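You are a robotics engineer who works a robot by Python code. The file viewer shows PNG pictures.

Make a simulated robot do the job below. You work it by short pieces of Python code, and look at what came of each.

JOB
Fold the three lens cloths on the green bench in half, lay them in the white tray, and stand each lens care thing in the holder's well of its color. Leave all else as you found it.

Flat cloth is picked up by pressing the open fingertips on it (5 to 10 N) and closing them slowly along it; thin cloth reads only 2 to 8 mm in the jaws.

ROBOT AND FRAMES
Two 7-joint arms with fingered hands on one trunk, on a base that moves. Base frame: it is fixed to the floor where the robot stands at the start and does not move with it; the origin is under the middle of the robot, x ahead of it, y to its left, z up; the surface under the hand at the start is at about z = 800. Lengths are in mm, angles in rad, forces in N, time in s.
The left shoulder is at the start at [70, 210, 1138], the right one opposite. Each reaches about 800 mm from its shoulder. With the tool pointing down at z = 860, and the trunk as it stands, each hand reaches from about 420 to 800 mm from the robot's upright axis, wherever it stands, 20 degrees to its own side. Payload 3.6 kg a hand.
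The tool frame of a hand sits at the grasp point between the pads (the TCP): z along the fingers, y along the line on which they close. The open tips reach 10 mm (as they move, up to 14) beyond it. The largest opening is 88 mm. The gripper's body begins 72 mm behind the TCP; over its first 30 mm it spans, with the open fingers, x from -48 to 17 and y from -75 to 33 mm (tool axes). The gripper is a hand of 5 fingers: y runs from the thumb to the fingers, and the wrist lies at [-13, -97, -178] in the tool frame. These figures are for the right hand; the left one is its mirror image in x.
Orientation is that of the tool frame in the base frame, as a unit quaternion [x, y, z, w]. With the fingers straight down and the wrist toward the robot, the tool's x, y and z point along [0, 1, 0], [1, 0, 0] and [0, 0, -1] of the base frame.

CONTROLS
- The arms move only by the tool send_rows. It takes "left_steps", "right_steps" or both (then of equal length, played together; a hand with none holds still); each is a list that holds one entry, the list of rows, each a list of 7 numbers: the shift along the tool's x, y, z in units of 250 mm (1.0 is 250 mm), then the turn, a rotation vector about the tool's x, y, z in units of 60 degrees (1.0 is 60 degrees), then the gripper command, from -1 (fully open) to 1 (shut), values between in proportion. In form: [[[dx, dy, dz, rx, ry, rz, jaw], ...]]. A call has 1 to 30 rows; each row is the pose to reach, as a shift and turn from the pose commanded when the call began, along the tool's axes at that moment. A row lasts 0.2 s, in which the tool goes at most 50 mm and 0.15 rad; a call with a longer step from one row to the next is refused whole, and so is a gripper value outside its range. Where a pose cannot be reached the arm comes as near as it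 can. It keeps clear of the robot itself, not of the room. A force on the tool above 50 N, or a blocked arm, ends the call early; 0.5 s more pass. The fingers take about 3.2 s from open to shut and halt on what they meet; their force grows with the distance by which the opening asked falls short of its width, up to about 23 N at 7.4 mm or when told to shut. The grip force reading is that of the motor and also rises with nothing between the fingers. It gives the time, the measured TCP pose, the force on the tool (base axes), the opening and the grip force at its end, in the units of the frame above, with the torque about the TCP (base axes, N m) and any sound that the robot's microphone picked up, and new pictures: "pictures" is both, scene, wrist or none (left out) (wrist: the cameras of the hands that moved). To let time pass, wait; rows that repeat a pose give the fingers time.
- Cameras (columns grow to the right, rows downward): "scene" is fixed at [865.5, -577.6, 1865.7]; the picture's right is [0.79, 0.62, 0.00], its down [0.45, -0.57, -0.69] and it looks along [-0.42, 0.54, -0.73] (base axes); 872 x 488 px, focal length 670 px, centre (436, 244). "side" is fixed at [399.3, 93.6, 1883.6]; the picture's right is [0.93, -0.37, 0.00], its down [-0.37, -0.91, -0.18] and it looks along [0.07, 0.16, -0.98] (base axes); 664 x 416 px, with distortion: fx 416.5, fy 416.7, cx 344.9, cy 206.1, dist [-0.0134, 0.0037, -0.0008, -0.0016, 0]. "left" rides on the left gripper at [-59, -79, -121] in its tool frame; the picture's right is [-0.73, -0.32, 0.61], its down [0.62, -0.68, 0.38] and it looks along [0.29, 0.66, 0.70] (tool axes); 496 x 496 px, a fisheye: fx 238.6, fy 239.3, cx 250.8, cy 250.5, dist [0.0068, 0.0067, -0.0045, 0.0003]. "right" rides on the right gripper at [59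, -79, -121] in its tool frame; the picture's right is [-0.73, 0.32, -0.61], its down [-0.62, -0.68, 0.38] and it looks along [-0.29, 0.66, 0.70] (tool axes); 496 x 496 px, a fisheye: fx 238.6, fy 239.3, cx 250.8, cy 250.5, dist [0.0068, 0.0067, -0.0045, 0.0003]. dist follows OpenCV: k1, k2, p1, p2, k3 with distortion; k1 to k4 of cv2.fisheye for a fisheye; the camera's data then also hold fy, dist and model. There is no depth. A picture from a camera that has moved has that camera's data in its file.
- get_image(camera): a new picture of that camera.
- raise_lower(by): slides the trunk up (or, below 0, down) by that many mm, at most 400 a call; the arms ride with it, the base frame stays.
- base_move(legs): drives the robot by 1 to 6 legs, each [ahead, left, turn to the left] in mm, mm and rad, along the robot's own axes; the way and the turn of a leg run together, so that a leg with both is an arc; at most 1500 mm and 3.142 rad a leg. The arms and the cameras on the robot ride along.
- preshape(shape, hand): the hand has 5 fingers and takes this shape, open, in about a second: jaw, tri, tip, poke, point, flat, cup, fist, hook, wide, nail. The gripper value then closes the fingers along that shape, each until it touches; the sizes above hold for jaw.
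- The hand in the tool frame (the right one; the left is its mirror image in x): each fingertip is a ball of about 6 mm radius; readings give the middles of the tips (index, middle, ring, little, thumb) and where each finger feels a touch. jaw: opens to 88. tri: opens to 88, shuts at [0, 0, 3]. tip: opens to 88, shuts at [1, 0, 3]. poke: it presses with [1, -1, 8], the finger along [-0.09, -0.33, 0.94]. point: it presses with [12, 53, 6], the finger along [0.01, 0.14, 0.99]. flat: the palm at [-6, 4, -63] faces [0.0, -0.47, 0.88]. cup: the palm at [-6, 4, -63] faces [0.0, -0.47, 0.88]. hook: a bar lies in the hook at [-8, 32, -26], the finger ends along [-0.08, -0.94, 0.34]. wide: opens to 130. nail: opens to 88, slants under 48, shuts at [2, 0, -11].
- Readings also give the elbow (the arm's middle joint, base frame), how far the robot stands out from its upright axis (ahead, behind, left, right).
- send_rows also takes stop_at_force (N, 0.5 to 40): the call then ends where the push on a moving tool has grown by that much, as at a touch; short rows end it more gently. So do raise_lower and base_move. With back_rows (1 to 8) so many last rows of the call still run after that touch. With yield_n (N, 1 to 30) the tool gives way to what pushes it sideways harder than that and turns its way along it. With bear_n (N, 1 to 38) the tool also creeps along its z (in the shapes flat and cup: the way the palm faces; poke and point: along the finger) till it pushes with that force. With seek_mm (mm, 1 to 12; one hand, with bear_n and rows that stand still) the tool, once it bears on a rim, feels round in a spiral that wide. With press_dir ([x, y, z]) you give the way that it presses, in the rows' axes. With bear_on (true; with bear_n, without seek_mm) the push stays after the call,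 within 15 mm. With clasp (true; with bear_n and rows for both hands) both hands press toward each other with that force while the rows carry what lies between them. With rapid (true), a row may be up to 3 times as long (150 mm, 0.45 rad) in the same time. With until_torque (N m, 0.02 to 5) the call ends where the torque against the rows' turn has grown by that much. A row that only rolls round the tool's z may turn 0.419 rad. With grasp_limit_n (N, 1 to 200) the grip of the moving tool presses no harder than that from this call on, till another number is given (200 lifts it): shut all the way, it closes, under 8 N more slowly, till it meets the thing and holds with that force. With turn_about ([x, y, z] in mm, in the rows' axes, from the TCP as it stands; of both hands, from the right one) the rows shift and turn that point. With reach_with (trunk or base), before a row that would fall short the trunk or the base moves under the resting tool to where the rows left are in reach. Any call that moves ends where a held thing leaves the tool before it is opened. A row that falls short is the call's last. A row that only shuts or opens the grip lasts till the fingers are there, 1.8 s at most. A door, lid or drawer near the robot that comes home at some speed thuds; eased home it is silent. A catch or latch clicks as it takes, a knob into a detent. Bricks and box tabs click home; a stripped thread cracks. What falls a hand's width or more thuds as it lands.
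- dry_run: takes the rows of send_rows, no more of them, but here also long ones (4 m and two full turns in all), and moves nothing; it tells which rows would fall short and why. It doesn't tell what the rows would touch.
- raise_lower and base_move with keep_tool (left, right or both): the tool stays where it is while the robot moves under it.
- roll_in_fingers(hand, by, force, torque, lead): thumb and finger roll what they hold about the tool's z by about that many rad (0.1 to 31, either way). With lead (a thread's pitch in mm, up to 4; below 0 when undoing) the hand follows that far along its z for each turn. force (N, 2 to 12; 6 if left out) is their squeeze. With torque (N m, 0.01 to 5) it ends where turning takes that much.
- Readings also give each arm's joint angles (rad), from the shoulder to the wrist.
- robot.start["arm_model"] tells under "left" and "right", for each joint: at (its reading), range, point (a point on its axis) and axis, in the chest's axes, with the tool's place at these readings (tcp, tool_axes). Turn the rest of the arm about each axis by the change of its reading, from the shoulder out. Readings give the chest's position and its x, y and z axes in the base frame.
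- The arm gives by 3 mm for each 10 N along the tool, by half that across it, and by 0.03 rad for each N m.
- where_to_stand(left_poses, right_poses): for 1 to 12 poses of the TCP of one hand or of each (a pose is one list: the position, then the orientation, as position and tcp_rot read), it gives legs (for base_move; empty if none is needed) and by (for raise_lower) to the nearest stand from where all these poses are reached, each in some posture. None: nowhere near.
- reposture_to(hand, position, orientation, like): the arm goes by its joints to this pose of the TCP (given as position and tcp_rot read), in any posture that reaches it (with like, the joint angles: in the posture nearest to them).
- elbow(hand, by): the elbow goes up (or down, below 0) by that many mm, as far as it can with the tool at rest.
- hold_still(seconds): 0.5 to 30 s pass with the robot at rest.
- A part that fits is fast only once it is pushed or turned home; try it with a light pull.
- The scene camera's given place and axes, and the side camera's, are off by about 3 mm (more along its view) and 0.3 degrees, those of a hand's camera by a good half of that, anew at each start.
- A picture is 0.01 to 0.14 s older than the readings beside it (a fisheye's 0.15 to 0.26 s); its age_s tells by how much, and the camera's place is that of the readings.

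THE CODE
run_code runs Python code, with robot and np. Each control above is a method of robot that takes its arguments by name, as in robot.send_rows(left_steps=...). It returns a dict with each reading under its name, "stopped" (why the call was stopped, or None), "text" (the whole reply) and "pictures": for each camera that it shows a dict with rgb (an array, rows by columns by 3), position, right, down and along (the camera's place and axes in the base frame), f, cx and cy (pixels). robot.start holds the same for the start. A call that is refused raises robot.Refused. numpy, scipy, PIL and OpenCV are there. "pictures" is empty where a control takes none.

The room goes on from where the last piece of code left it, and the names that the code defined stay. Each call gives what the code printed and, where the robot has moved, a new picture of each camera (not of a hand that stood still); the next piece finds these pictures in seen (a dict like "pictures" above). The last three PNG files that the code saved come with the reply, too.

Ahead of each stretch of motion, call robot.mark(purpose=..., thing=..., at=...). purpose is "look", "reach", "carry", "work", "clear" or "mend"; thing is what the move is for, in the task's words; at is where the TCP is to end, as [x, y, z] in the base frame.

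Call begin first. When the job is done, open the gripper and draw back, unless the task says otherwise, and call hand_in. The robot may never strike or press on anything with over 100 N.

Request:
begin()

```text
The code runs in /workdir/runs/start0.
time: 0.0
left_position: [315.8, 427.1, 968.8]
left_tcp_rot: [0.708, 0.707, -0.001, 0.0]
left_contact_force: [0.0, 0.0, 0.0]
left_torque: [0.0, 0.0, 0.0]
left_gripper_width: 87.5
left_grasp_force: 0.0
left_shape: jaw
left_fingertips: [[-5.0, 49.0, 1.9], [9.1, 49.7, 3.4], [23.4, 50.4, 0.1], [35.9, 47.5, -16.2], [-0.2, -50.1, 1.2]]
left_joint angles: [0.23, 2.527, -0.944, 2.4, 0.803, 0.026, 1.267]
left_elbow: [33.0, 406.0, 1373.0]
right_position: [567.3, 44.1, 991.4]
right_tcp_rot: [0.707, 0.707, 0.0, 0.001]
right_contact_force: [0.0, 0.0, 0.0]
right_torque: [0.0, 0.0, 0.0]
right_gripper_width: 87.8
right_grasp_force: 0.0
right_shape: jaw
right_fingertips: [[5.1, 49.4, 1.7], [-9.1, 50.2, 3.7], [-23.2, 49.8, 0.7], [-36.3, 48.1, -15.8], [0.3, -49.7, 0.6]]
right_joint angles: [1.95, 0.159, -1.948, 1.562, -1.857, 1.164, -1.628]
right_elbow: [359.0, -232.0, 1242.0]
trunk travel left (down, up): [-674.0, 266.0]
robot x, y, heading: [1.5, -0.3, 0.002]
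stands out: [630.0, 270.0, 500.0, 300.0]
chest position: [2.4, 1.6, 1138.2]
chest axes: [[1.0, 0.0, -0.0021], [0.0, 1.0, -0.0014], [0.0021, 0.0014, 1.0]]
at 0 s; pictures: scene, right, left, side
```

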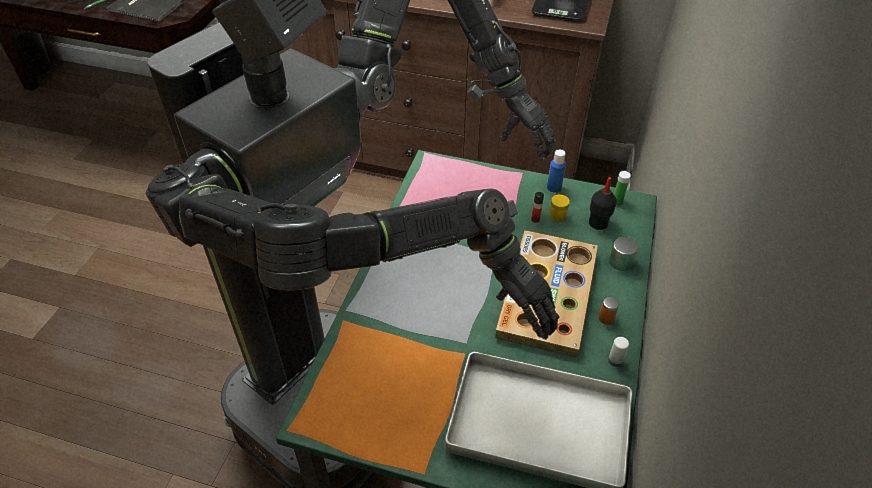

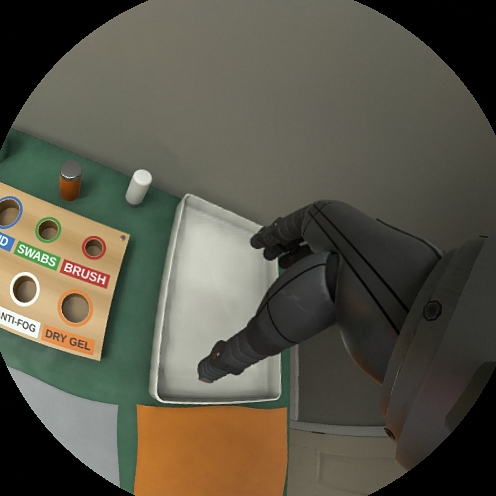

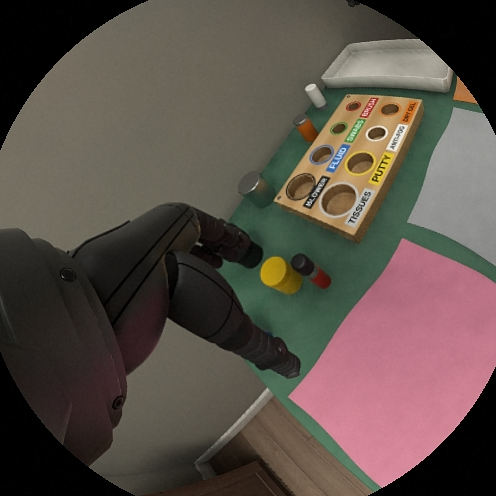

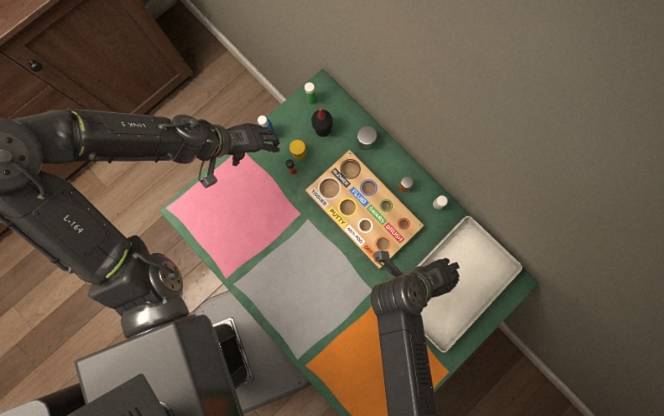

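```python
import numpy as np, cv2, json
from PIL import Image
from scipy.spatial.transform import Rotation as R
S=robot.start
print([k for k in S.keys()])
for k,v in S['pictures'].items():
    print(k,{a:b for a,b in v.items() if a!='rgb'})
print(S['arm_model'])
P0=S['pictures']
def up(img,box,s,name):
    x0,y0,x1,y1=box
    im=cv2.resize(img[y0:y1,x0:x1],None,fx=s,fy=s,interpolation=cv2.INTER_CUBIC)
    Image.fromarray(im).save(name)
up(P0['scene']['rgb'],(460,130,680,380),4,'a.png')
up(P0['side']['rgb'],(240,60,480,290),4,'b.png')
up(P0['left']['rgb'],(200,30,496,330),3,'c.png')
```

```text
['stopped', 'text', 'time', 'left_position', 'left_tcp_rot', 'left_contact_force', 'left_torque', 'left_gripper_width', 'left_grasp_force', 'left_shape', 'left_fingertips', 'left_joint angles', 'left_elbow', 'right_position', 'right_tcp_rot', 'right_contact_force', 'right_torque', 'right_gripper_width', 'right_grasp_force', 'right_shape', 'right_fingertips', 'right_joint angles', 'right_elbow', 'trunk travel left (down, up)', 'robot x, y, heading', 'stands out', 'chest position', 'chest axes', 'pictures', 'arm_model']
scene {'position': array([ 865.5, -577.6, 1865.7]), 'right': array([0.7875, 0.6163, 0.    ]), 'down': array([ 0.4485, -0.5731, -0.6859]), 'along': array([-0.4227,  0.5401, -0.7277]), 'f': 670.4, 'cx': 436.0, 'cy': 244.0, 'age_s': 0.047}
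right {'position': array([ 488.2,  102.7, 1111.6]), 'right': array([ 0.3218, -0.7248,  0.6092]), 'down': array([-0.6821, -0.6237, -0.3818]), 'along': array([ 0.6567, -0.2927, -0.695 ]), 'f': 238.6, 'cx': 250.8, 'cy': 250.5, 'fy': 239.3, 'dist': array([ 0.0068,  0.0067, -0.0045,  0.0003]), 'model': 'fisheye', 'age_s': 0.163}
left {'position': array([ 236.8,  370. , 1089.2]), 'right': array([-0.3269, -0.7266, -0.6043]), 'down': array([-0.6807,  0.6246, -0.3828]), 'along': array([ 0.6556,  0.2862, -0.6987]), 'f': 238.6, 'cx': 250.8, 'cy': 250.5, 'fy': 239.3, 'dist': array([ 0.0068,  0.0067, -0.0045,  0.0003]), 'model': 'fisheye', 'age_s': 0.221}
side {'position': array([ 399.3,   93.6, 1883.6]), 'right': array([ 0.9282, -0.3721,  0.    ]), 'down': array([-0.3663, -0.9138, -0.1754]), 'along': array([ 0.0653,  0.1628, -0.9845]), 'f': 416.5, 'cx': 344.9, 'cy': 206.1, 'fy': 416.7, 'dist': array([-0.0134,  0.0037, -0.0008, -0.0016,  0.    ]), 'model': 'radial', 'age_s': 0.016}
{'left': {'at': [0.23021, 2.52741, -0.94387, 2.39896, 0.80268, 0.02548, 1.26693], 'range': [[-1.15192, 2.96706], [-0.40143, 2.56563], [-2.56563, 2.56563], [0.03491, 2.51327], [-2.86234, 2.86234], [-1.41372, 1.41372], [-3.00197, 3.00197]], 'point': [[67.6, 140.8, 0.5], [67.6, 208.7, 0.6], [50.3, 261.6, 73.8], [29.6, 404.4, 235.5], [96.1, 432.2, 169.7], [214.4, 437.0, 10.9], [247.6, 437.0, -32.9]], 'axis': [[0.0, -1.0, -0.0014], [0.9731, -0.0003, 0.2303], [0.1882, -0.5752, -0.796], [-0.7102, 0.4801, -0.5148], [-0.5974, -0.024, 0.8016], [-0.7613, -0.2971, -0.5763], [-0.6036, 0.0002, 0.7973]], 'slides': [False, False, False, False, False, False, False], 'tcp': [311.7, 424.4, -166.7], 'tool_axes': [[0.0018, 1.0, 0.0011], [1.0, -0.0018, 0.0022], [0.0022, 0.0011, -1.0]]}, 'right': {'at': [1.95023, 0.15865, -1.94709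, 1.56172, -1.85703, 1.16413, -1.62804], 'range': [[-1.15192, 2.96706], [-0.40143, 2.56563], [-2.56563, 2.56563], [0.03491, 2.51327], [-2.86234, 2.86234], [-1.41372, 1.41372], [-3.00197, 3.00197]], 'point': [[67.6, -143.9, 0.1], [67.6, -211.9, 0.0], [151.9, -226.5, 33.8], [356.7, -233.7, 104.4], [409.5, -153.1, 88.9], [465.3, 28.5, 33.1], [498.6, 28.6, -10.6]], 'axis': [[0.0, -1.0, -0.0014], [0.3724, 0.0013, -0.9281], [0.9164, -0.1584, 0.3675], [-0.2925, 0.3617, 0.8852], [0.2814, 0.9173, -0.2818], [-0.7941, 0.0578, -0.605], [0.606, 0.0008, -0.7954]], 'slides': [False, False, False, False, False, False, False], 'tcp': [563.1, 41.3, -144.2], 'tool_axes': [[0.0, 1.0, 0.0011], [1.0, 0.0, 0.0053], [0.0053, 0.0011, -1.0]]}}
at 0 s; pictures: a.png, b.png, c.png
```

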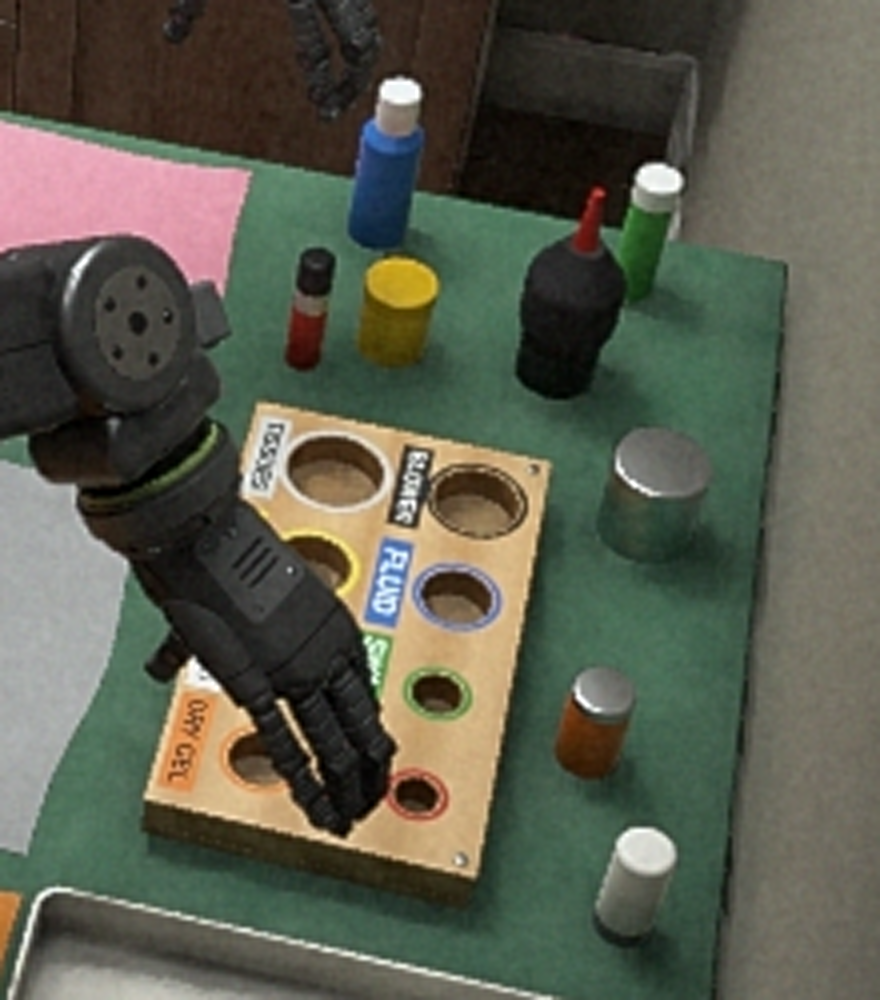

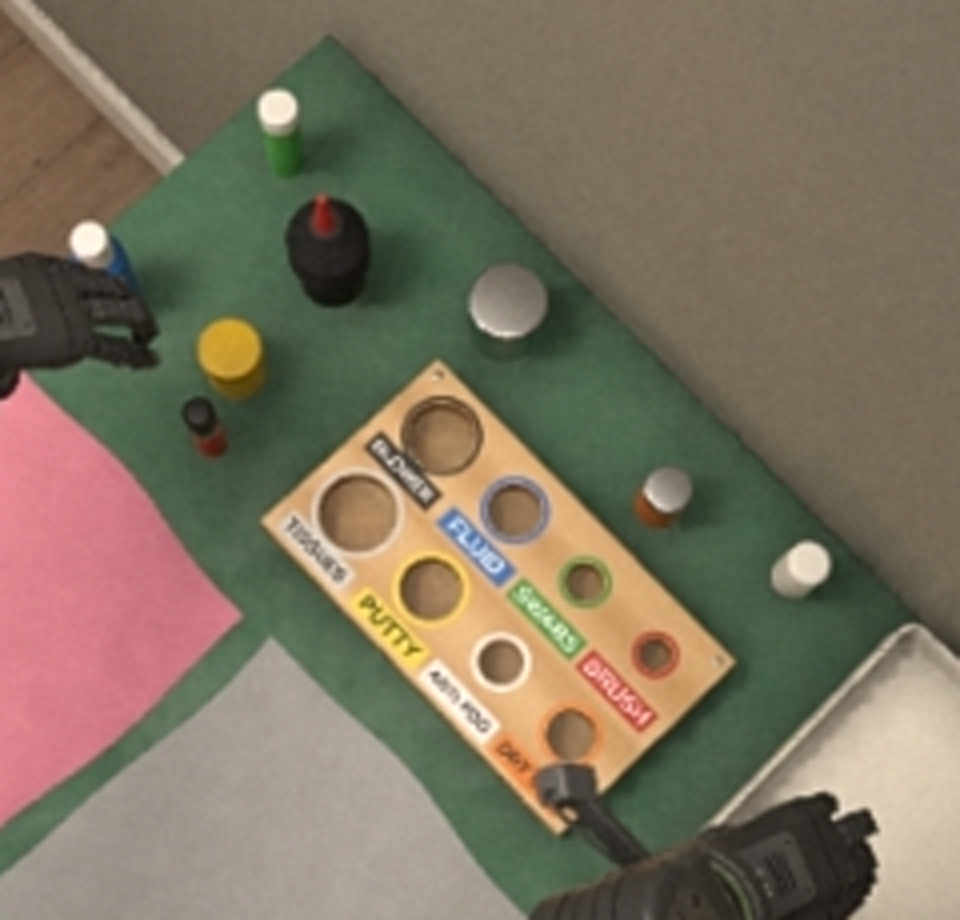

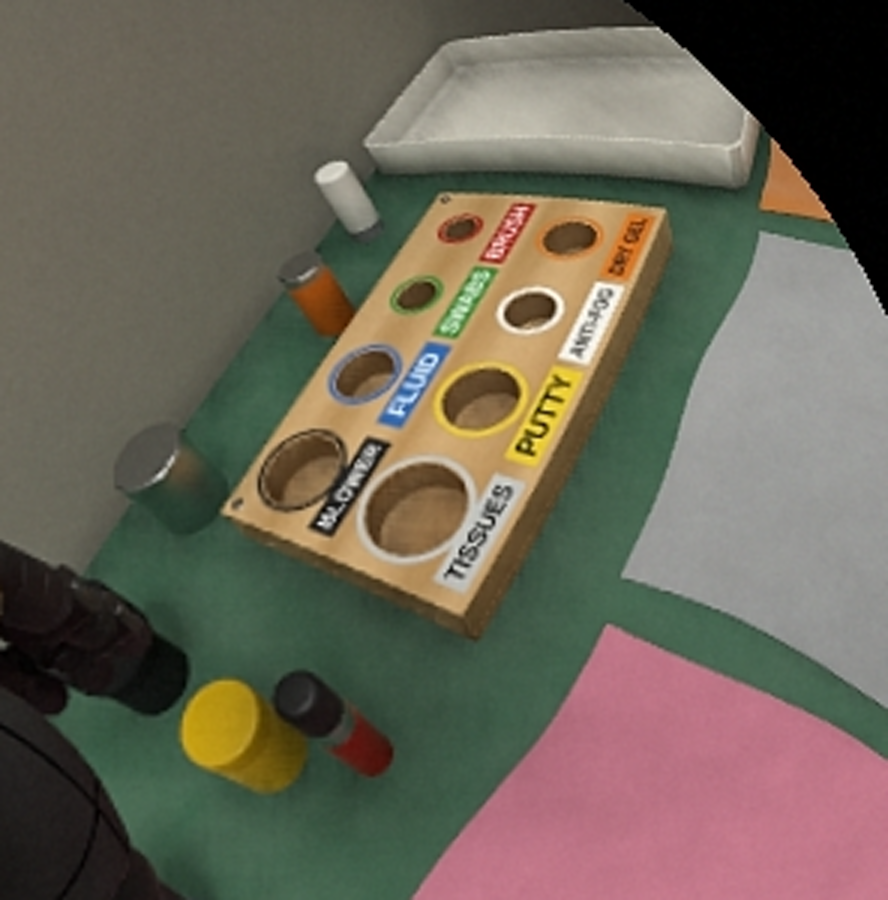

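```python
def ray(c,u,v):
    fy=c.get('fy',c['f'])
    K=np.array([[c['f'],0,c['cx']],[0,fy,c['cy']],[0,0,1.]])
    p=np.array([[[u,v]]],float)
    if c.get('model')=='fisheye':
        xd=(u-c['cx'])/c['f']; yd=(v-c['cy'])/fy
        td=np.hypot(xd,yd); th=td; k=c['dist']
        for _ in range(20):
            th=td/(1+k[0]*th**2+k[1]*th**4+k[2]*th**6+k[3]*th**8)
        s=np.sin(th)/max(td,1e-9)
        d=np.array([xd*s,yd*s,np.cos(th)])
    elif 'dist' in c:
        q=cv2.undistortPoints(p,K,np.array(c['dist'],float))[0,0]; d=np.array([q[0],q[1],1])
    else:
        d=np.array([(u-c['cx'])/c['f'],(v-c['cy'])/fy,1])
    w=d[0]*c['right']+d[1]*c['down']+d[2]*c['along']
    return w/np.linalg.norm(w)
def proj(c,P):
    P=np.asarray(P,float); sh=P.shape[:-1]; P=P.reshape(-1,3)-c['position']
    x=P@c['right'];y=P@c['down'];z=P@c['along']; fy=c.get('fy',c['f'])
    if c.get('model')=='fisheye':
        r=np.hypot(x,y); th=np.arctan2(r,z);k=c['dist']
        td=th*(1+k[0]*th**2+k[1]*th**4+k[2]*th**6+k[3]*th**8)
        a=x/np.maximum(r,1e-9)*td;b=y/np.maximum(r,1e-9)*td
    else:
        a=x/z;b=y/z
        if 'dist' in c:
            k1,k2,p1,p2,k3=c['dist'];r2=a*a+b*b;m=1+k1*r2+k2*r2**2+k3*r2**3
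            a,b=a*m+2*p1*a*b+p2*(r2+2*a*a), b*m+p1*(r2+2*b*b)+2*p2*a*b
    return np.stack([c['f']*a+c['cx'],fy*b+c['cy']],-1).reshape(*sh,2)
def onz(c,u,v,z):
    d=ray(c,u,v); return c['position']+d*(z-c['position'][2])/d[2]
def tri(obs):
    A=np.zeros((3,3));b=np.zeros(3)
    for c,u,v in obs:
        d=ray(c,u,v);M=np.eye(3)-np.outer(d,d);A+=M;b+=M@c['position']
    p=np.linalg.solve(A,b)
    return p,[np.round(proj(c,p)-[u,v],1) for c,u,v in obs]
def avg(cam,n=8):
    ims=[]
    for i in range(n):
        r=robot.get_image(camera=cam); c=r['pictures'][cam]; ims.append(c['rgb'].astype(float))
    c=dict(c); c['rgb']=np.clip(np.mean(ims,0),0,255).astype(np.uint8); return c
np.set_printoptions(precision=2,suppress=True,linewidth=160)
A0={k:avg(k) for k in ['scene','side','left','right']}
print(np.abs(A0['side']['rgb'].astype(float)-P0['side']['rgb']).mean())
# triangulate corners of holder
sc,sd,lf,rt=[A0[k] for k in ['scene','side','left','right']]
def s4(x,y): return (sc,460+(x+.5)/4-.5,130+(y+.5)/4-.5)
def d4(x,y): return (sd,240+(x+.5)/4-.5,60+(y+.5)/4-.5)
def l3(x,y): return (lf,200+(x+.5)/3-.5,30+(y+.5)/3-.5)
print(tri([s4(259,403),d4(262,521),l3(465,619)]))
print(tri([s4(551,460),d4(440,360),l3(222,514)]))
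print(tri([s4(478,880),d4(737,661),l3(440,192)]))
print(tri([s4(144,797),d4(563,831),l3(667,208)]))
print('table corner',tri([s4(786,263),d4(329,35)]))
print('pink',tri([(sc,523,173),(lf,290,398)]))
print('gray',tri([(sc,467,343),(lf,453,107),(rt,118,405)]))
```

```text
1.3755611387859128
(array([388.34, 345.31, 825.81]), [array([ 0.4, -0. ]), array([-0.2,  0.6]), array([-0.6,  0.1])])
(array([535.18, 403.2 , 827.15]), [array([0.6, 0.4]), array([-0.6,  0.6]), array([-0.7, -0.2])])
(array([637.67, 146.34, 826.58]), [array([ 0.7, -0.1]), array([-0.2,  0.7]), array([-0.3,  0.1])])
(array([490.63,  88.73, 827.55]), [array([1.1, 0.4]), array([-1.,  1.]), array([-0.7, -0.4])])
table corner (array([556.41, 662.29, 795.36]), [array([ 0.9, -0.2]), array([-0.4,  0.7])])
pink (array([266.25, 529.21, 799.53]), [array([-0.4,  0.2]), array([-0.8, -0.1])])
gray (array([454.1 ,  43.04, 800.69]), [array([-0.4,  0.3]), array([ 0.4, -0.6]), array([-1.2, -1.3])])
at 0 s; pictures: none, as the robot has not moved
```

```python
TH=np.radians(21.6)
U=np.array([np.cos(TH),np.sin(TH),0]);V=np.array([-np.sin(TH),np.cos(TH),0]);Z=np.array([0,0,1.])
def W(u,v,z): return u*U+v*V+z*Z
def B(p): p=np.asarray(p,float); return np.stack([p@U,p@V,p[...,2]],-1)
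def ortho(c,z,ur=(200,820),vr=(-520,470),s=1.2,grid=50,name=None,marks=()):
    # picture: up = +u, left = +v
    h=int((ur[1]-ur[0])*s);w=int((vr[1]-vr[0])*s)
    vv,uu=np.meshgrid(vr[1]-np.arange(w)/s,ur[1]-np.arange(h)/s)
    P=uu[...,None]*U+vv[...,None]*V+z*Z
    q=proj(c,P).astype(np.float32)
    im=cv2.remap(c['rgb'],q[...,0],q[...,1],cv2.INTER_CUBIC)
    if grid:
        ov=im.copy()
        for u in range(int(np.ceil(ur[0]/grid)*grid),int(ur[1]),grid):
            y=int(round((ur[1]-u)*s));cv2.line(ov,(0,y),(w,y),(0,255,255),1)
        for v in range(int(np.ceil(vr[0]/grid)*grid),int(vr[1]),grid):
            x=int(round((vr[1]-v)*s));cv2.line(ov,(x,0),(x,h),(0,255,255),1)
        im=cv2.addWeighted(ov,.3,im,.7,0)
        for u in range(int(np.ceil(ur[0]/grid)*grid),int(ur[1]),grid):
            y=int(round((ur[1]-u)*s));cv2.putText(im,str(u),(2,y-2),0,.4,(255,255,0),1)
        for v in range(int(np.ceil(vr[0]/grid)*grid),int(vr[1]),grid):
            x=int(round((vr[1]-v)*s));cv2.putText(im,str(v),(x+2,12),0,.4,(255,255,0),1)
    for m in marks:
        x=(vr[1]-m[1])*s;y=(ur[1]-m[0])*s
        if len(m)>2: cv2.circle(im,(int(x*16),int(y*16)),int(m[2]*s*16),(255,0,255),1,cv2.LINE_AA,4)
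        else: cv2.drawMarker(im,(int(round(x)),int(round(y))),(255,0,255),cv2.MARKER_CROSS,9,1)
    if name: Image.fromarray(im).save(name)
    return im
ortho(sc,800,name='a.png');ortho(sd,800,name='b.png');ortho(rt,800,name='c.png');
```

```text
at 0 s; pictures: a.png, b.png, c.png
```

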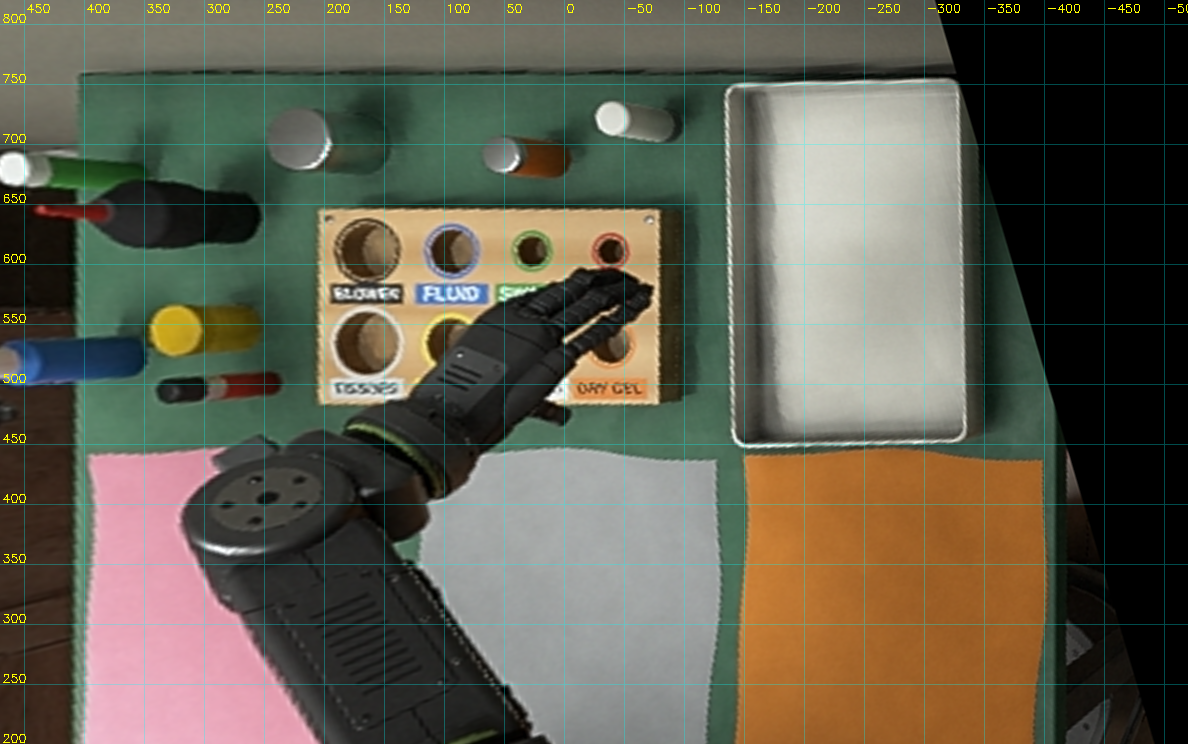

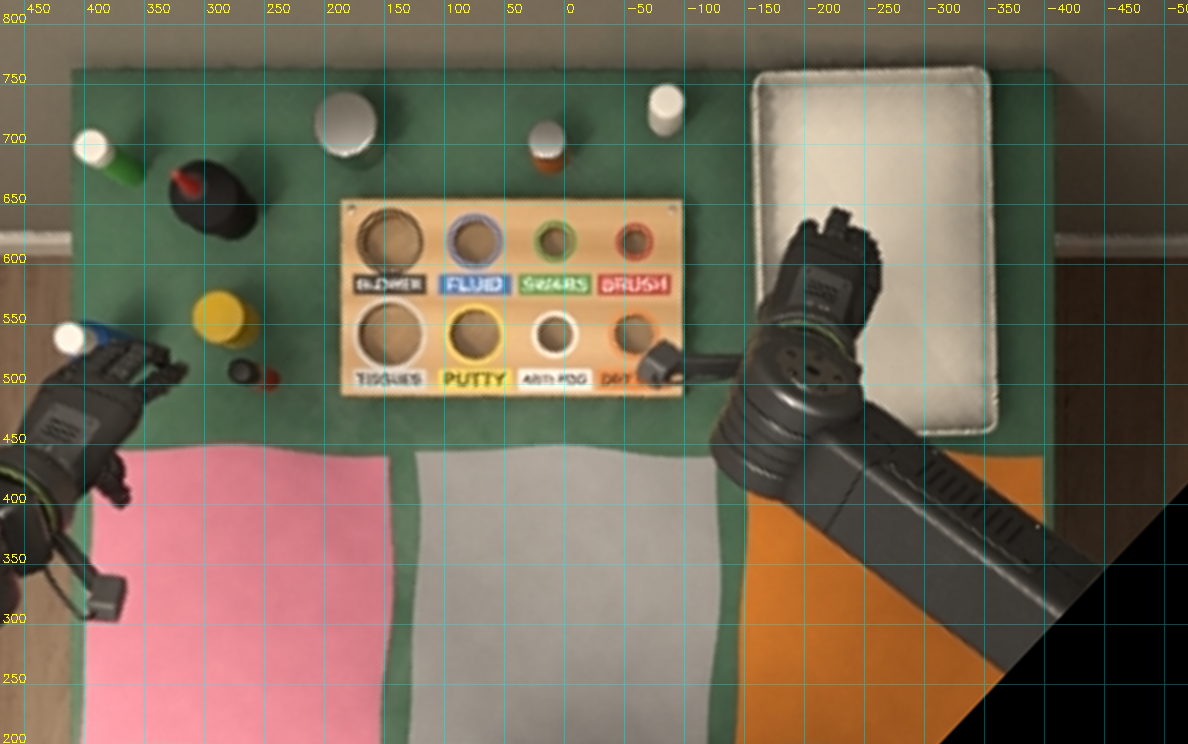

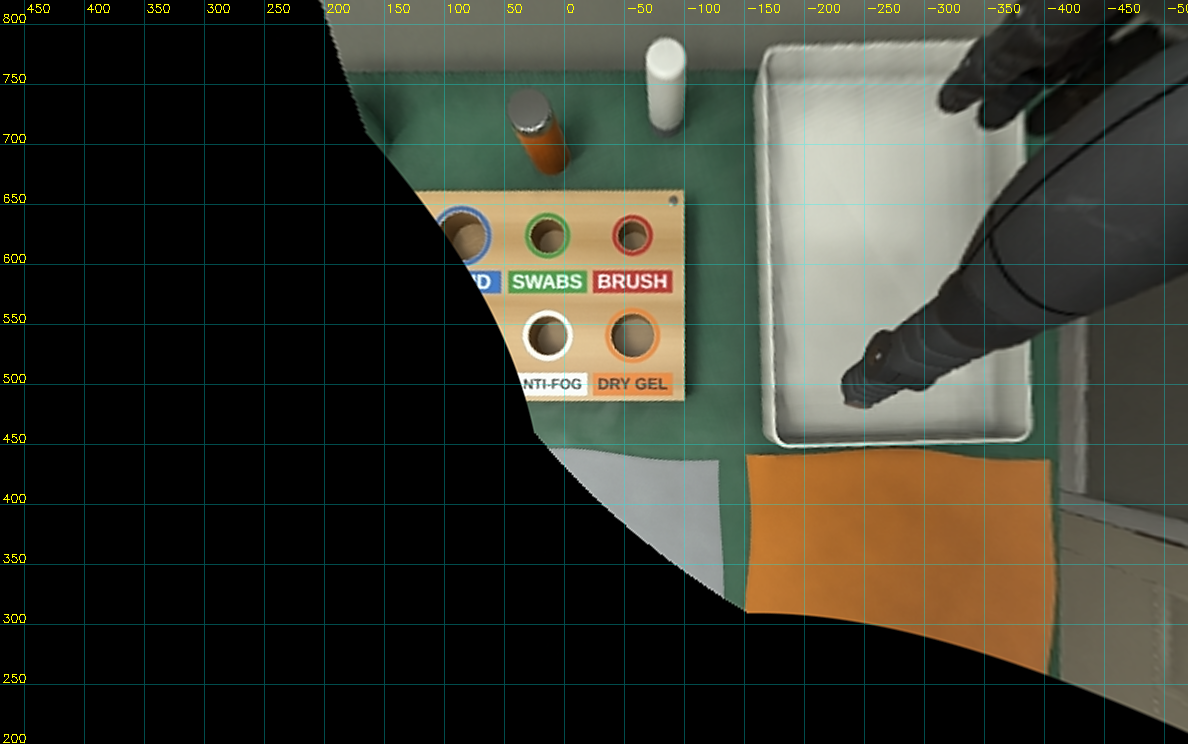

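```python
ortho(sc,800,ur=(120,800),vr=(-460,460),s=1.3,name='a.png');ortho(sd,800,ur=(120,800),vr=(-460,460),s=1.3,name='b.png');ortho(lf,800,ur=(120,800),vr=(-460,460),s=1.3,name='c.png');
```

```text
at 0 s; pictures: a.png, b.png, c.png
```

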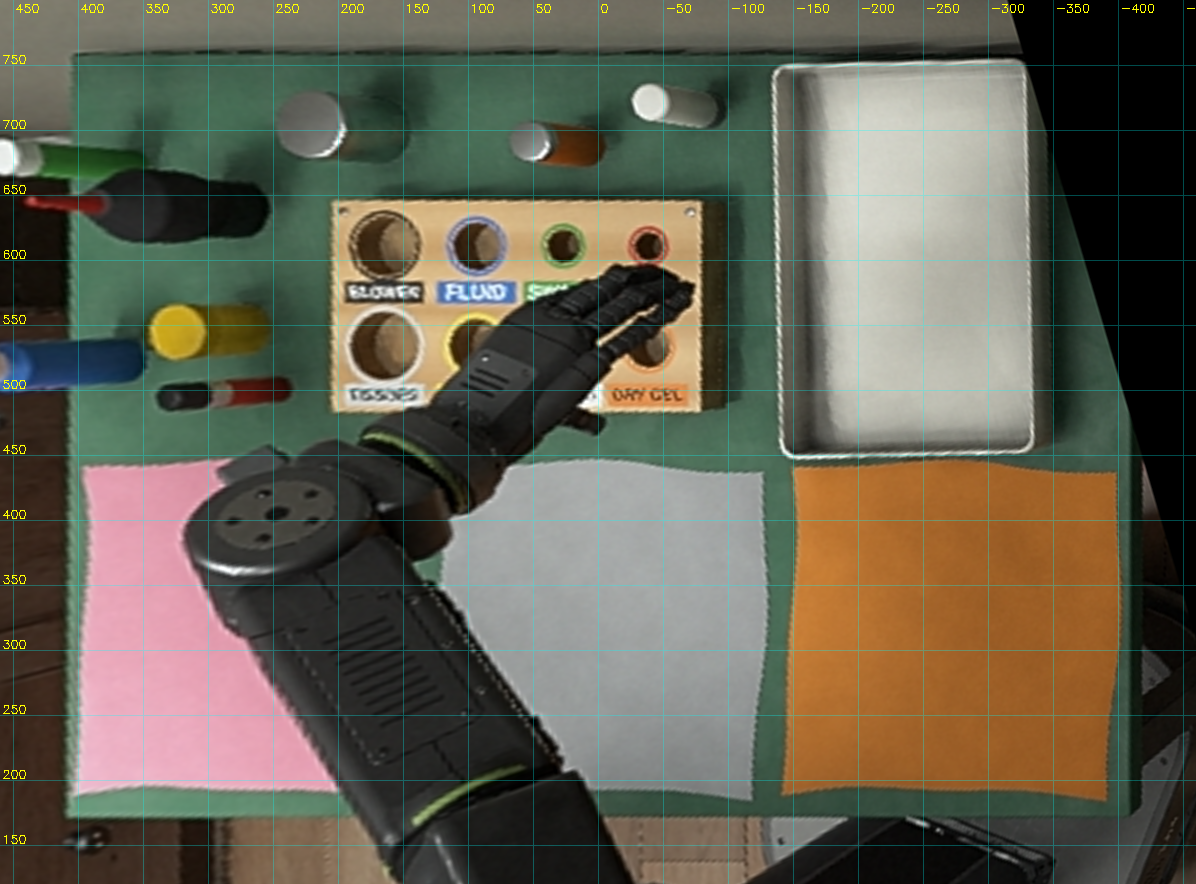

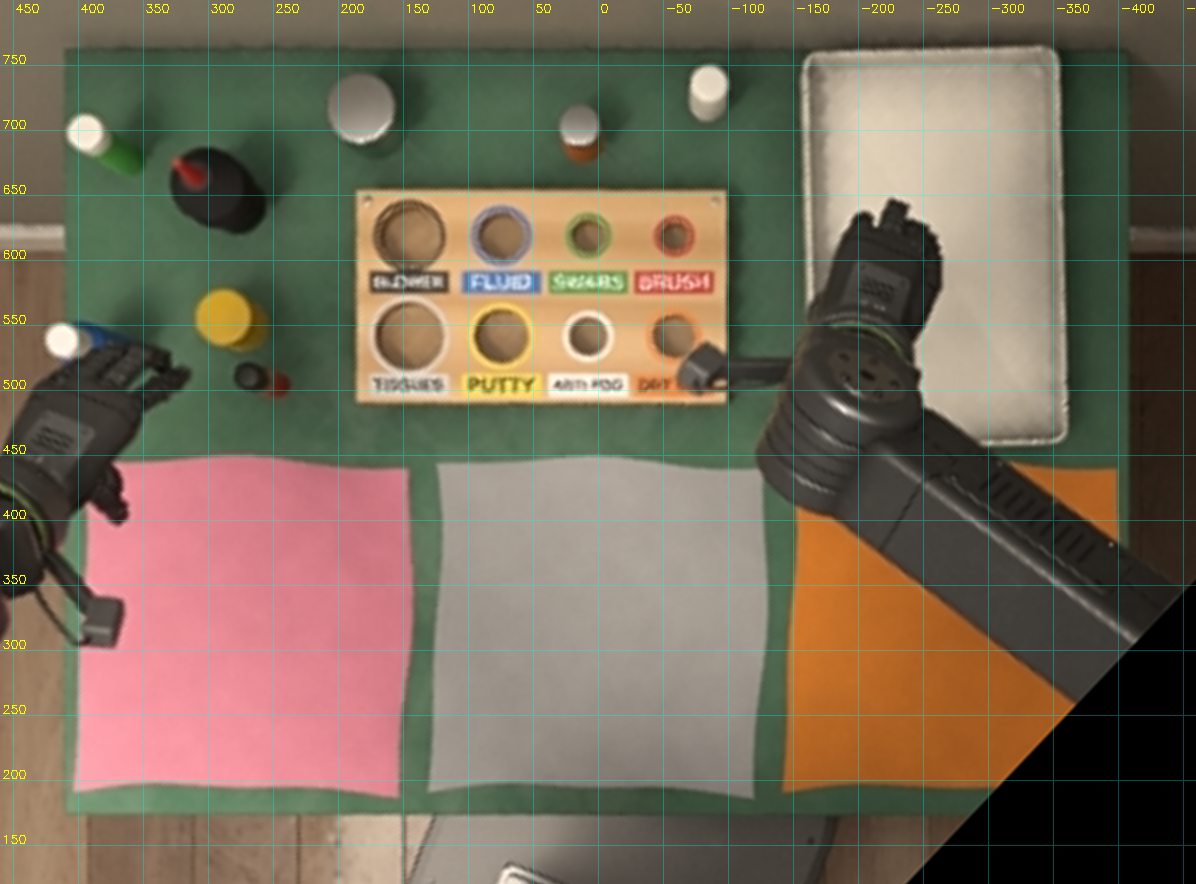

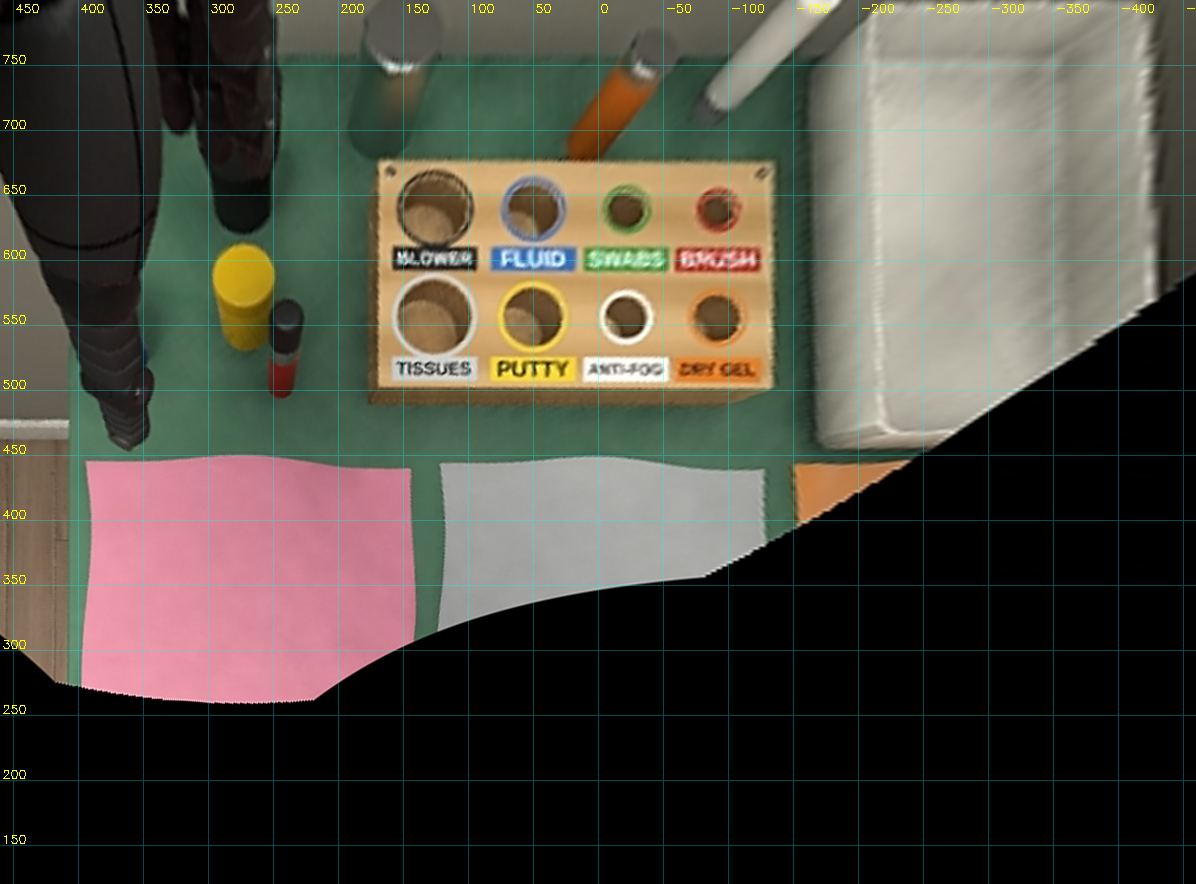

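```python
AM=S['arm_model']
def rod(a,t):
    K=np.array([[0,-a[2],a[1]],[a[2],0,-a[0]],[-a[1],a[0],0]]);return np.eye(3)+np.sin(t)*K+(1-np.cos(t))*K@K
MD={}
for h in ['left','right']:
    m=AM[h];ax=np.array(m['axis']);ax/=np.linalg.norm(ax,axis=1)[:,None]
    MD[h]=dict(at=np.array(m['at']),ax=ax,pt=np.array(m['point']),rg=np.array(m['range']),tcp=np.array(m['tcp']),R=R.from_matrix(np.array(m['tool_axes']).T).as_matrix())
def fk(h,q,full=False):
    m=MD[h];Rm=np.eye(3);t=np.zeros(3);pts=[];axs=[]
    for i in range(7):
        pts.append(Rm@m['pt'][i]+t);axs.append(Rm@m['ax'][i])
        r=rod(m['ax'][i],q[i]-m['at'][i]);t=t+Rm@(m['pt'][i]-r@m['pt'][i]);Rm=Rm@r
    p=Rm@m['tcp']+t
    return (p,Rm@m['R'],np.array(pts),np.array(axs)) if full else (p,Rm@m['R'])
def ik(h,p,Rt,q0,it=60,center=0.0):
    m=MD[h];q=np.array(q0,float);lo=m['rg'][:,0]+.03;hi=m['rg'][:,1]-.03;mid=(lo+hi)/2;half=(hi-lo)/2
    for k in range(it):
        pc,Rc,pts,axs=fk(h,q,True)
        e=np.r_[(p-pc)/300,R.from_matrix(Rt@Rc.T).as_rotvec()]
        if np.linalg.norm(e)<1e-3 and (center==0 or k>15): break
        J=np.vstack([np.cross(axs,pc-pts).T/300,axs.T])
        w=np.ones(7)
        for _ in range(2):
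            Jw=J*w;Ji=Jw.T@np.linalg.inv(Jw@Jw.T+1e-3*np.eye(6));dq=w*(Ji@e)
            bad=((q<=lo+1e-6)&(dq<0))|((q>=hi-1e-6)&(dq>0))
            if not bad.any():break
            w[bad]=0
        if center and k<15:
            g=-((q-mid)/half)**5*center;dq+=(np.eye(7)-np.linalg.pinv(J)@J)@g
        n=np.abs(dq).max()
        if n>.4:dq*=.4/n
        q=np.clip(q+dq,lo,hi)
    pc,Rc=fk(h,q)
    return q,np.linalg.norm(p-pc)+300*np.linalg.norm(R.from_matrix(Rt@Rc.T).as_rotvec())
for h in MD:
    p,Rr,pts,axs=fk(h,np.zeros(7),True);print(h,p,pts,axs,sep='\n')
up(sc['rgb'],(190,270,470,488),4,'a.png')
up(sd['rgb'],(60,200,400,416),3,'b.png')
up(rt['rgb'],(180,160,496,496),3,'c.png')
```

```text
left
[  39.6   197.19 -797.74]
[[  67.6   140.8     0.5 ]
 [  67.6   208.7     0.6 ]
 [  67.81  208.82  -91.36]
 [  97.36  209.09 -306.05]
 [  68.41  209.23 -399.25]
 [  68.8   209.49 -597.33]
 [  68.92  209.61 -652.29]]
[[ 0. -1. -0.]
 [ 1.  0.  0.]
 [-0. -0.  1.]
 [-0. -1. -0.]
 [-0. -0.  1.]
 [ 0. -1. -0.]
 [-0. -0.  1.]]
right
[  39.82 -198.11 -798.28]
[[  67.6  -143.9     0.1 ]
 [  67.6  -211.9     0.01]
 [  67.79 -211.79  -91.98]
 [  97.45 -211.46 -306.69]
 [  68.57 -211.31 -399.91]
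 [  69.07 -210.96 -597.92]
 [  69.14 -210.88 -652.86]]
[[ 0. -1. -0.]
 [-1.  0. -0.]
 [ 0.  0. -1.]
 [ 0. -1. -0.]
 [ 0.  0. -1.]
 [ 0. -1. -0.]
 [ 0.  0. -1.]]
at 0 s; pictures: a.png, b.png, c.png
```

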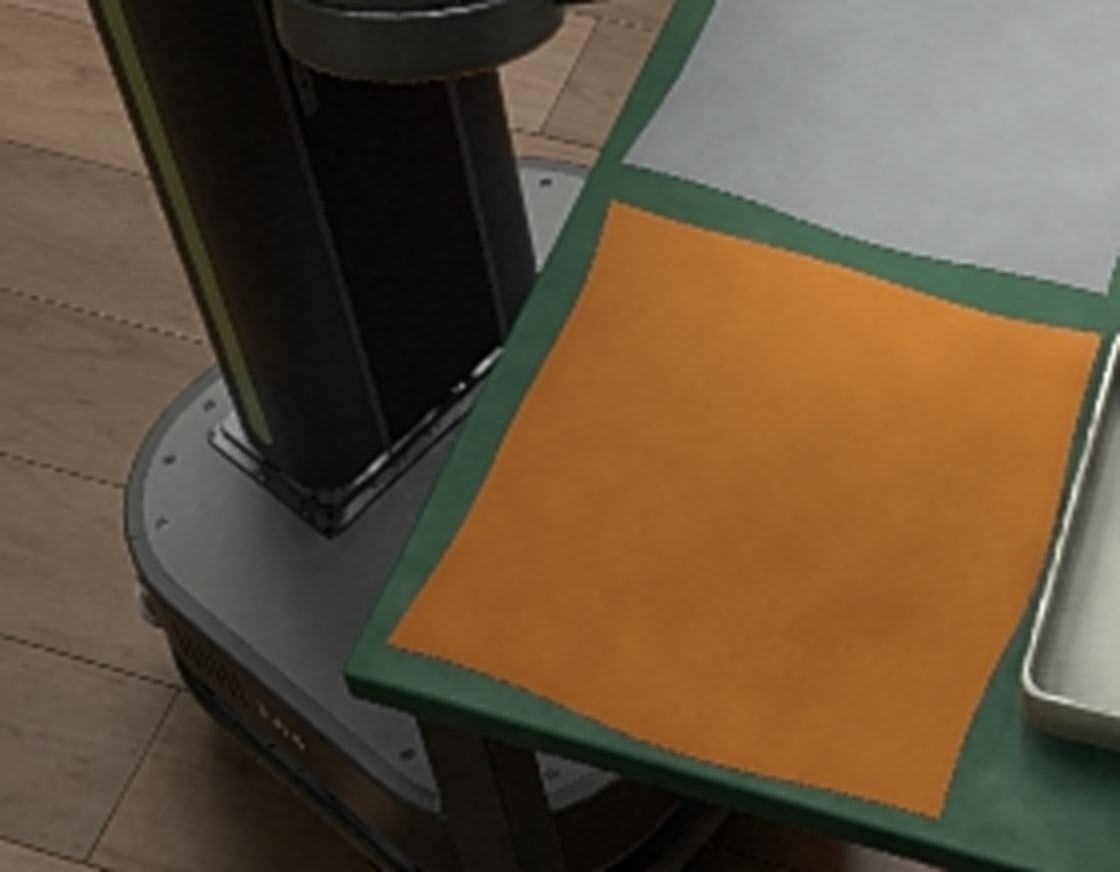

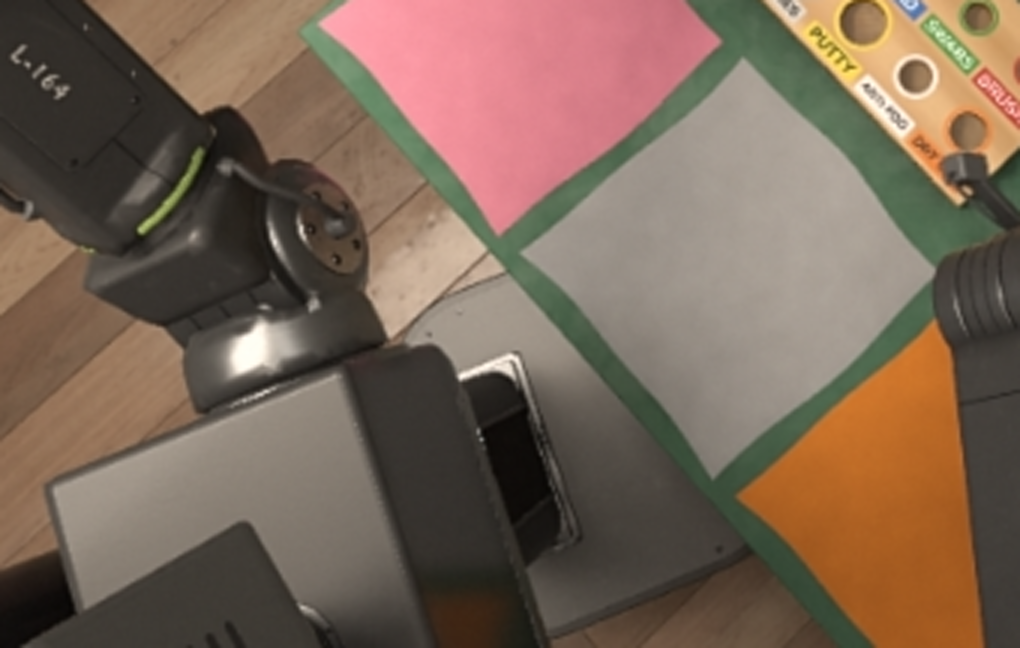

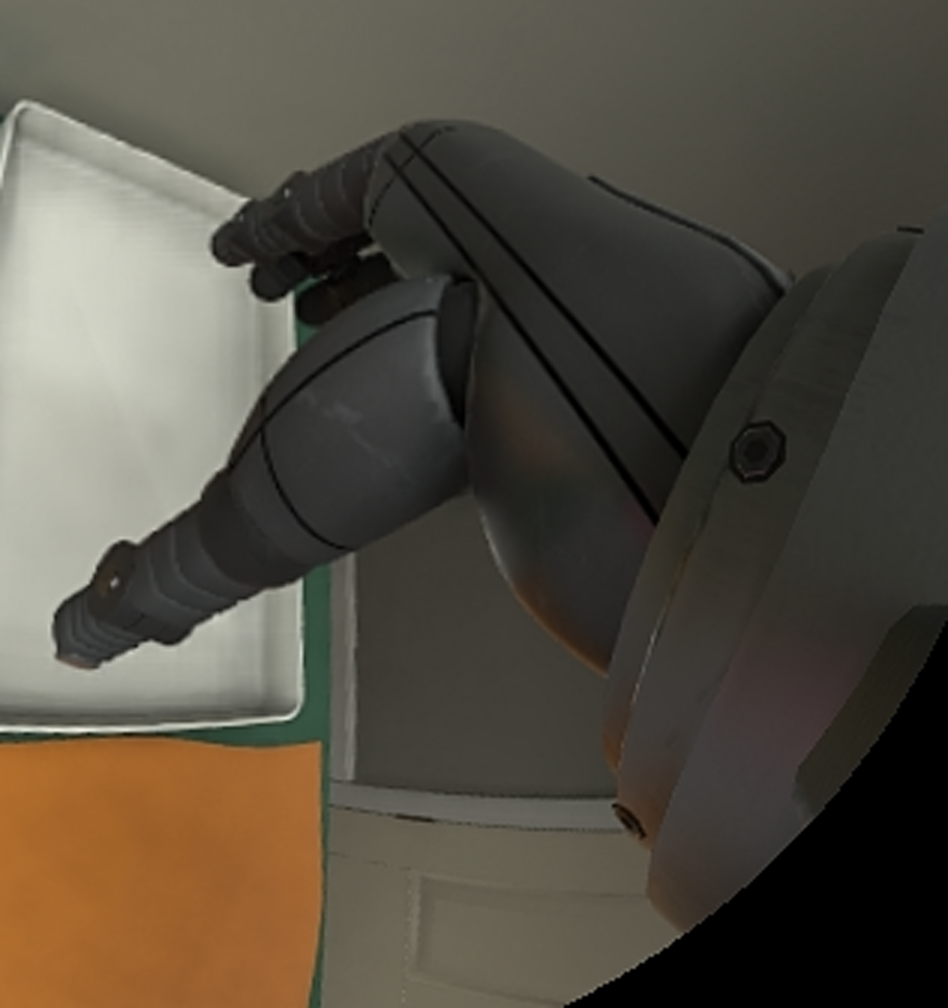

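```python
p,e=tri([(sc,190+330/4,270+535/4),(sd,60+581/3,200+538/3)]);print('column corner',p,e)
zb=p[2]
for x,y in [(125,520),(150,610),(430,812),(560,815),(620,770),(215,370),(520,158),(590,170)]:
    print('base',onz(sc,190+x/4,270+y/4,zb))
for x,y in [(410,335),(440,297),(510,272),(750,552),(555,640)]:
    print('base side',onz(sd,60+x/3,200+y/3,zb))
for x,y in [(418,718),(485,738),(535,752)]:
    print('leg',[B(onz(sc,190+x/4,270+y/4,z)) for z in (760,740,720)])
def tool(yaw,pitch=0,roll=0):
    # yaw (deg): direction of tool y from bench u, ccw. pitch>0: fingers tip toward +tool y
    a=TH+np.radians(yaw);y=np.array([np.cos(a),np.sin(a),0]);z=-Z;x=np.cross(y,z)
    M=np.stack([x,y,z],1)
    return M@rod(np.array([1.,0,0]),-np.radians(pitch))@rod(np.array([0,1.,0]),np.radians(roll))
def tochest(p,Rt,base):
    bu,bv,hd,zc=base;o=W(bu,bv,zc);Rc=rod(Z,TH+np.radians(hd));return Rc.T@(p-o),Rc.T@Rt
def wristcond(h,p,Rt,base):
    # analytic swivel sweep: returns best margin (rad) over swivel through numeric ik seeds
    pc,Rc=tochest(p,Rt,base);best=None
    for q0 in SEED[h]:
        q,e=ik(h,pc,Rc,q0,40,center=.3)
        if e<2:
            rg=MD[h]['rg'];mg=np.minimum(q-rg[:,0],rg[:,1]-q).min()
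            if best is None or mg>best[0]:best=(mg,q)
    return best
SEED={'left':[np.array([.9,.9,-1.0,1.6,.5,0,.5]),np.array([1.9,.3,-1.9,1.5,1.5,-.8,-1.5]),MD['left']['at']],'right':[np.array([.9,.9,-1.0,1.6,.5,0,.5]),MD['right']['at'],MD['left']['at']]}
for h in MD:
    for q in SEED[h]: print(h,fk(h,q)[0],fk(h,q,True)[2][3])
```

```text
column corner [ -51.15 -118.42  253.59] [array([0.8, 0.2]), array([-0.4,  0.5])]
base [-171.19 -197.29  253.59]
base [-105.32 -230.8   253.59]
base [ 141.24 -213.93  253.59]
base [ 206.58 -165.26  253.59]
base [ 215.71 -120.61  253.59]
base [-215.49  -79.95  253.59]
base [-179.49  188.11  253.59]
base [-129.87  212.49  253.59]
base side [-168.31  193.88  253.59]
base side [-117.82  224.57  253.59]
base side [-24.57 221.05 253.59]
base side [ 138.87 -210.09  253.59]
base side [-118.66 -216.86  253.59]
leg [array([ 198.99, -402.89,  760.  ]), array([ 191.88, -394.7 ,  740.  ]), array([ 184.77, -386.51,  720.  ])]
leg [array([ 231.02, -403.15,  760.  ]), array([ 224.48, -394.97,  740.  ]), array([ 217.95, -386.78,  720.  ])]
leg [array([ 254.53, -402.96,  760.  ]), array([ 248.42, -394.77,  740.  ]), array([ 242.31, -386.58,  720.  ])]
left [ 665.38  181.55 -146.71] [ 242.    433.89 -116.85]
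left [ 630.21  -25.57 -109.44] [355.42 272.9   89.77]
left [ 311.7  424.4 -166.7] [ 29.6 404.4 235.5]
right [ 665.33 -184.22 -147.28] [ 242.1  -436.75 -118.08]
right [ 563.1   41.3 -144.2] [ 356.7 -233.7  104.4]
right [ 311.57 -427.1  -167.94] [  29.66 -408.34  234.37]
at 0 s; pictures: none, as the robot has not moved
```

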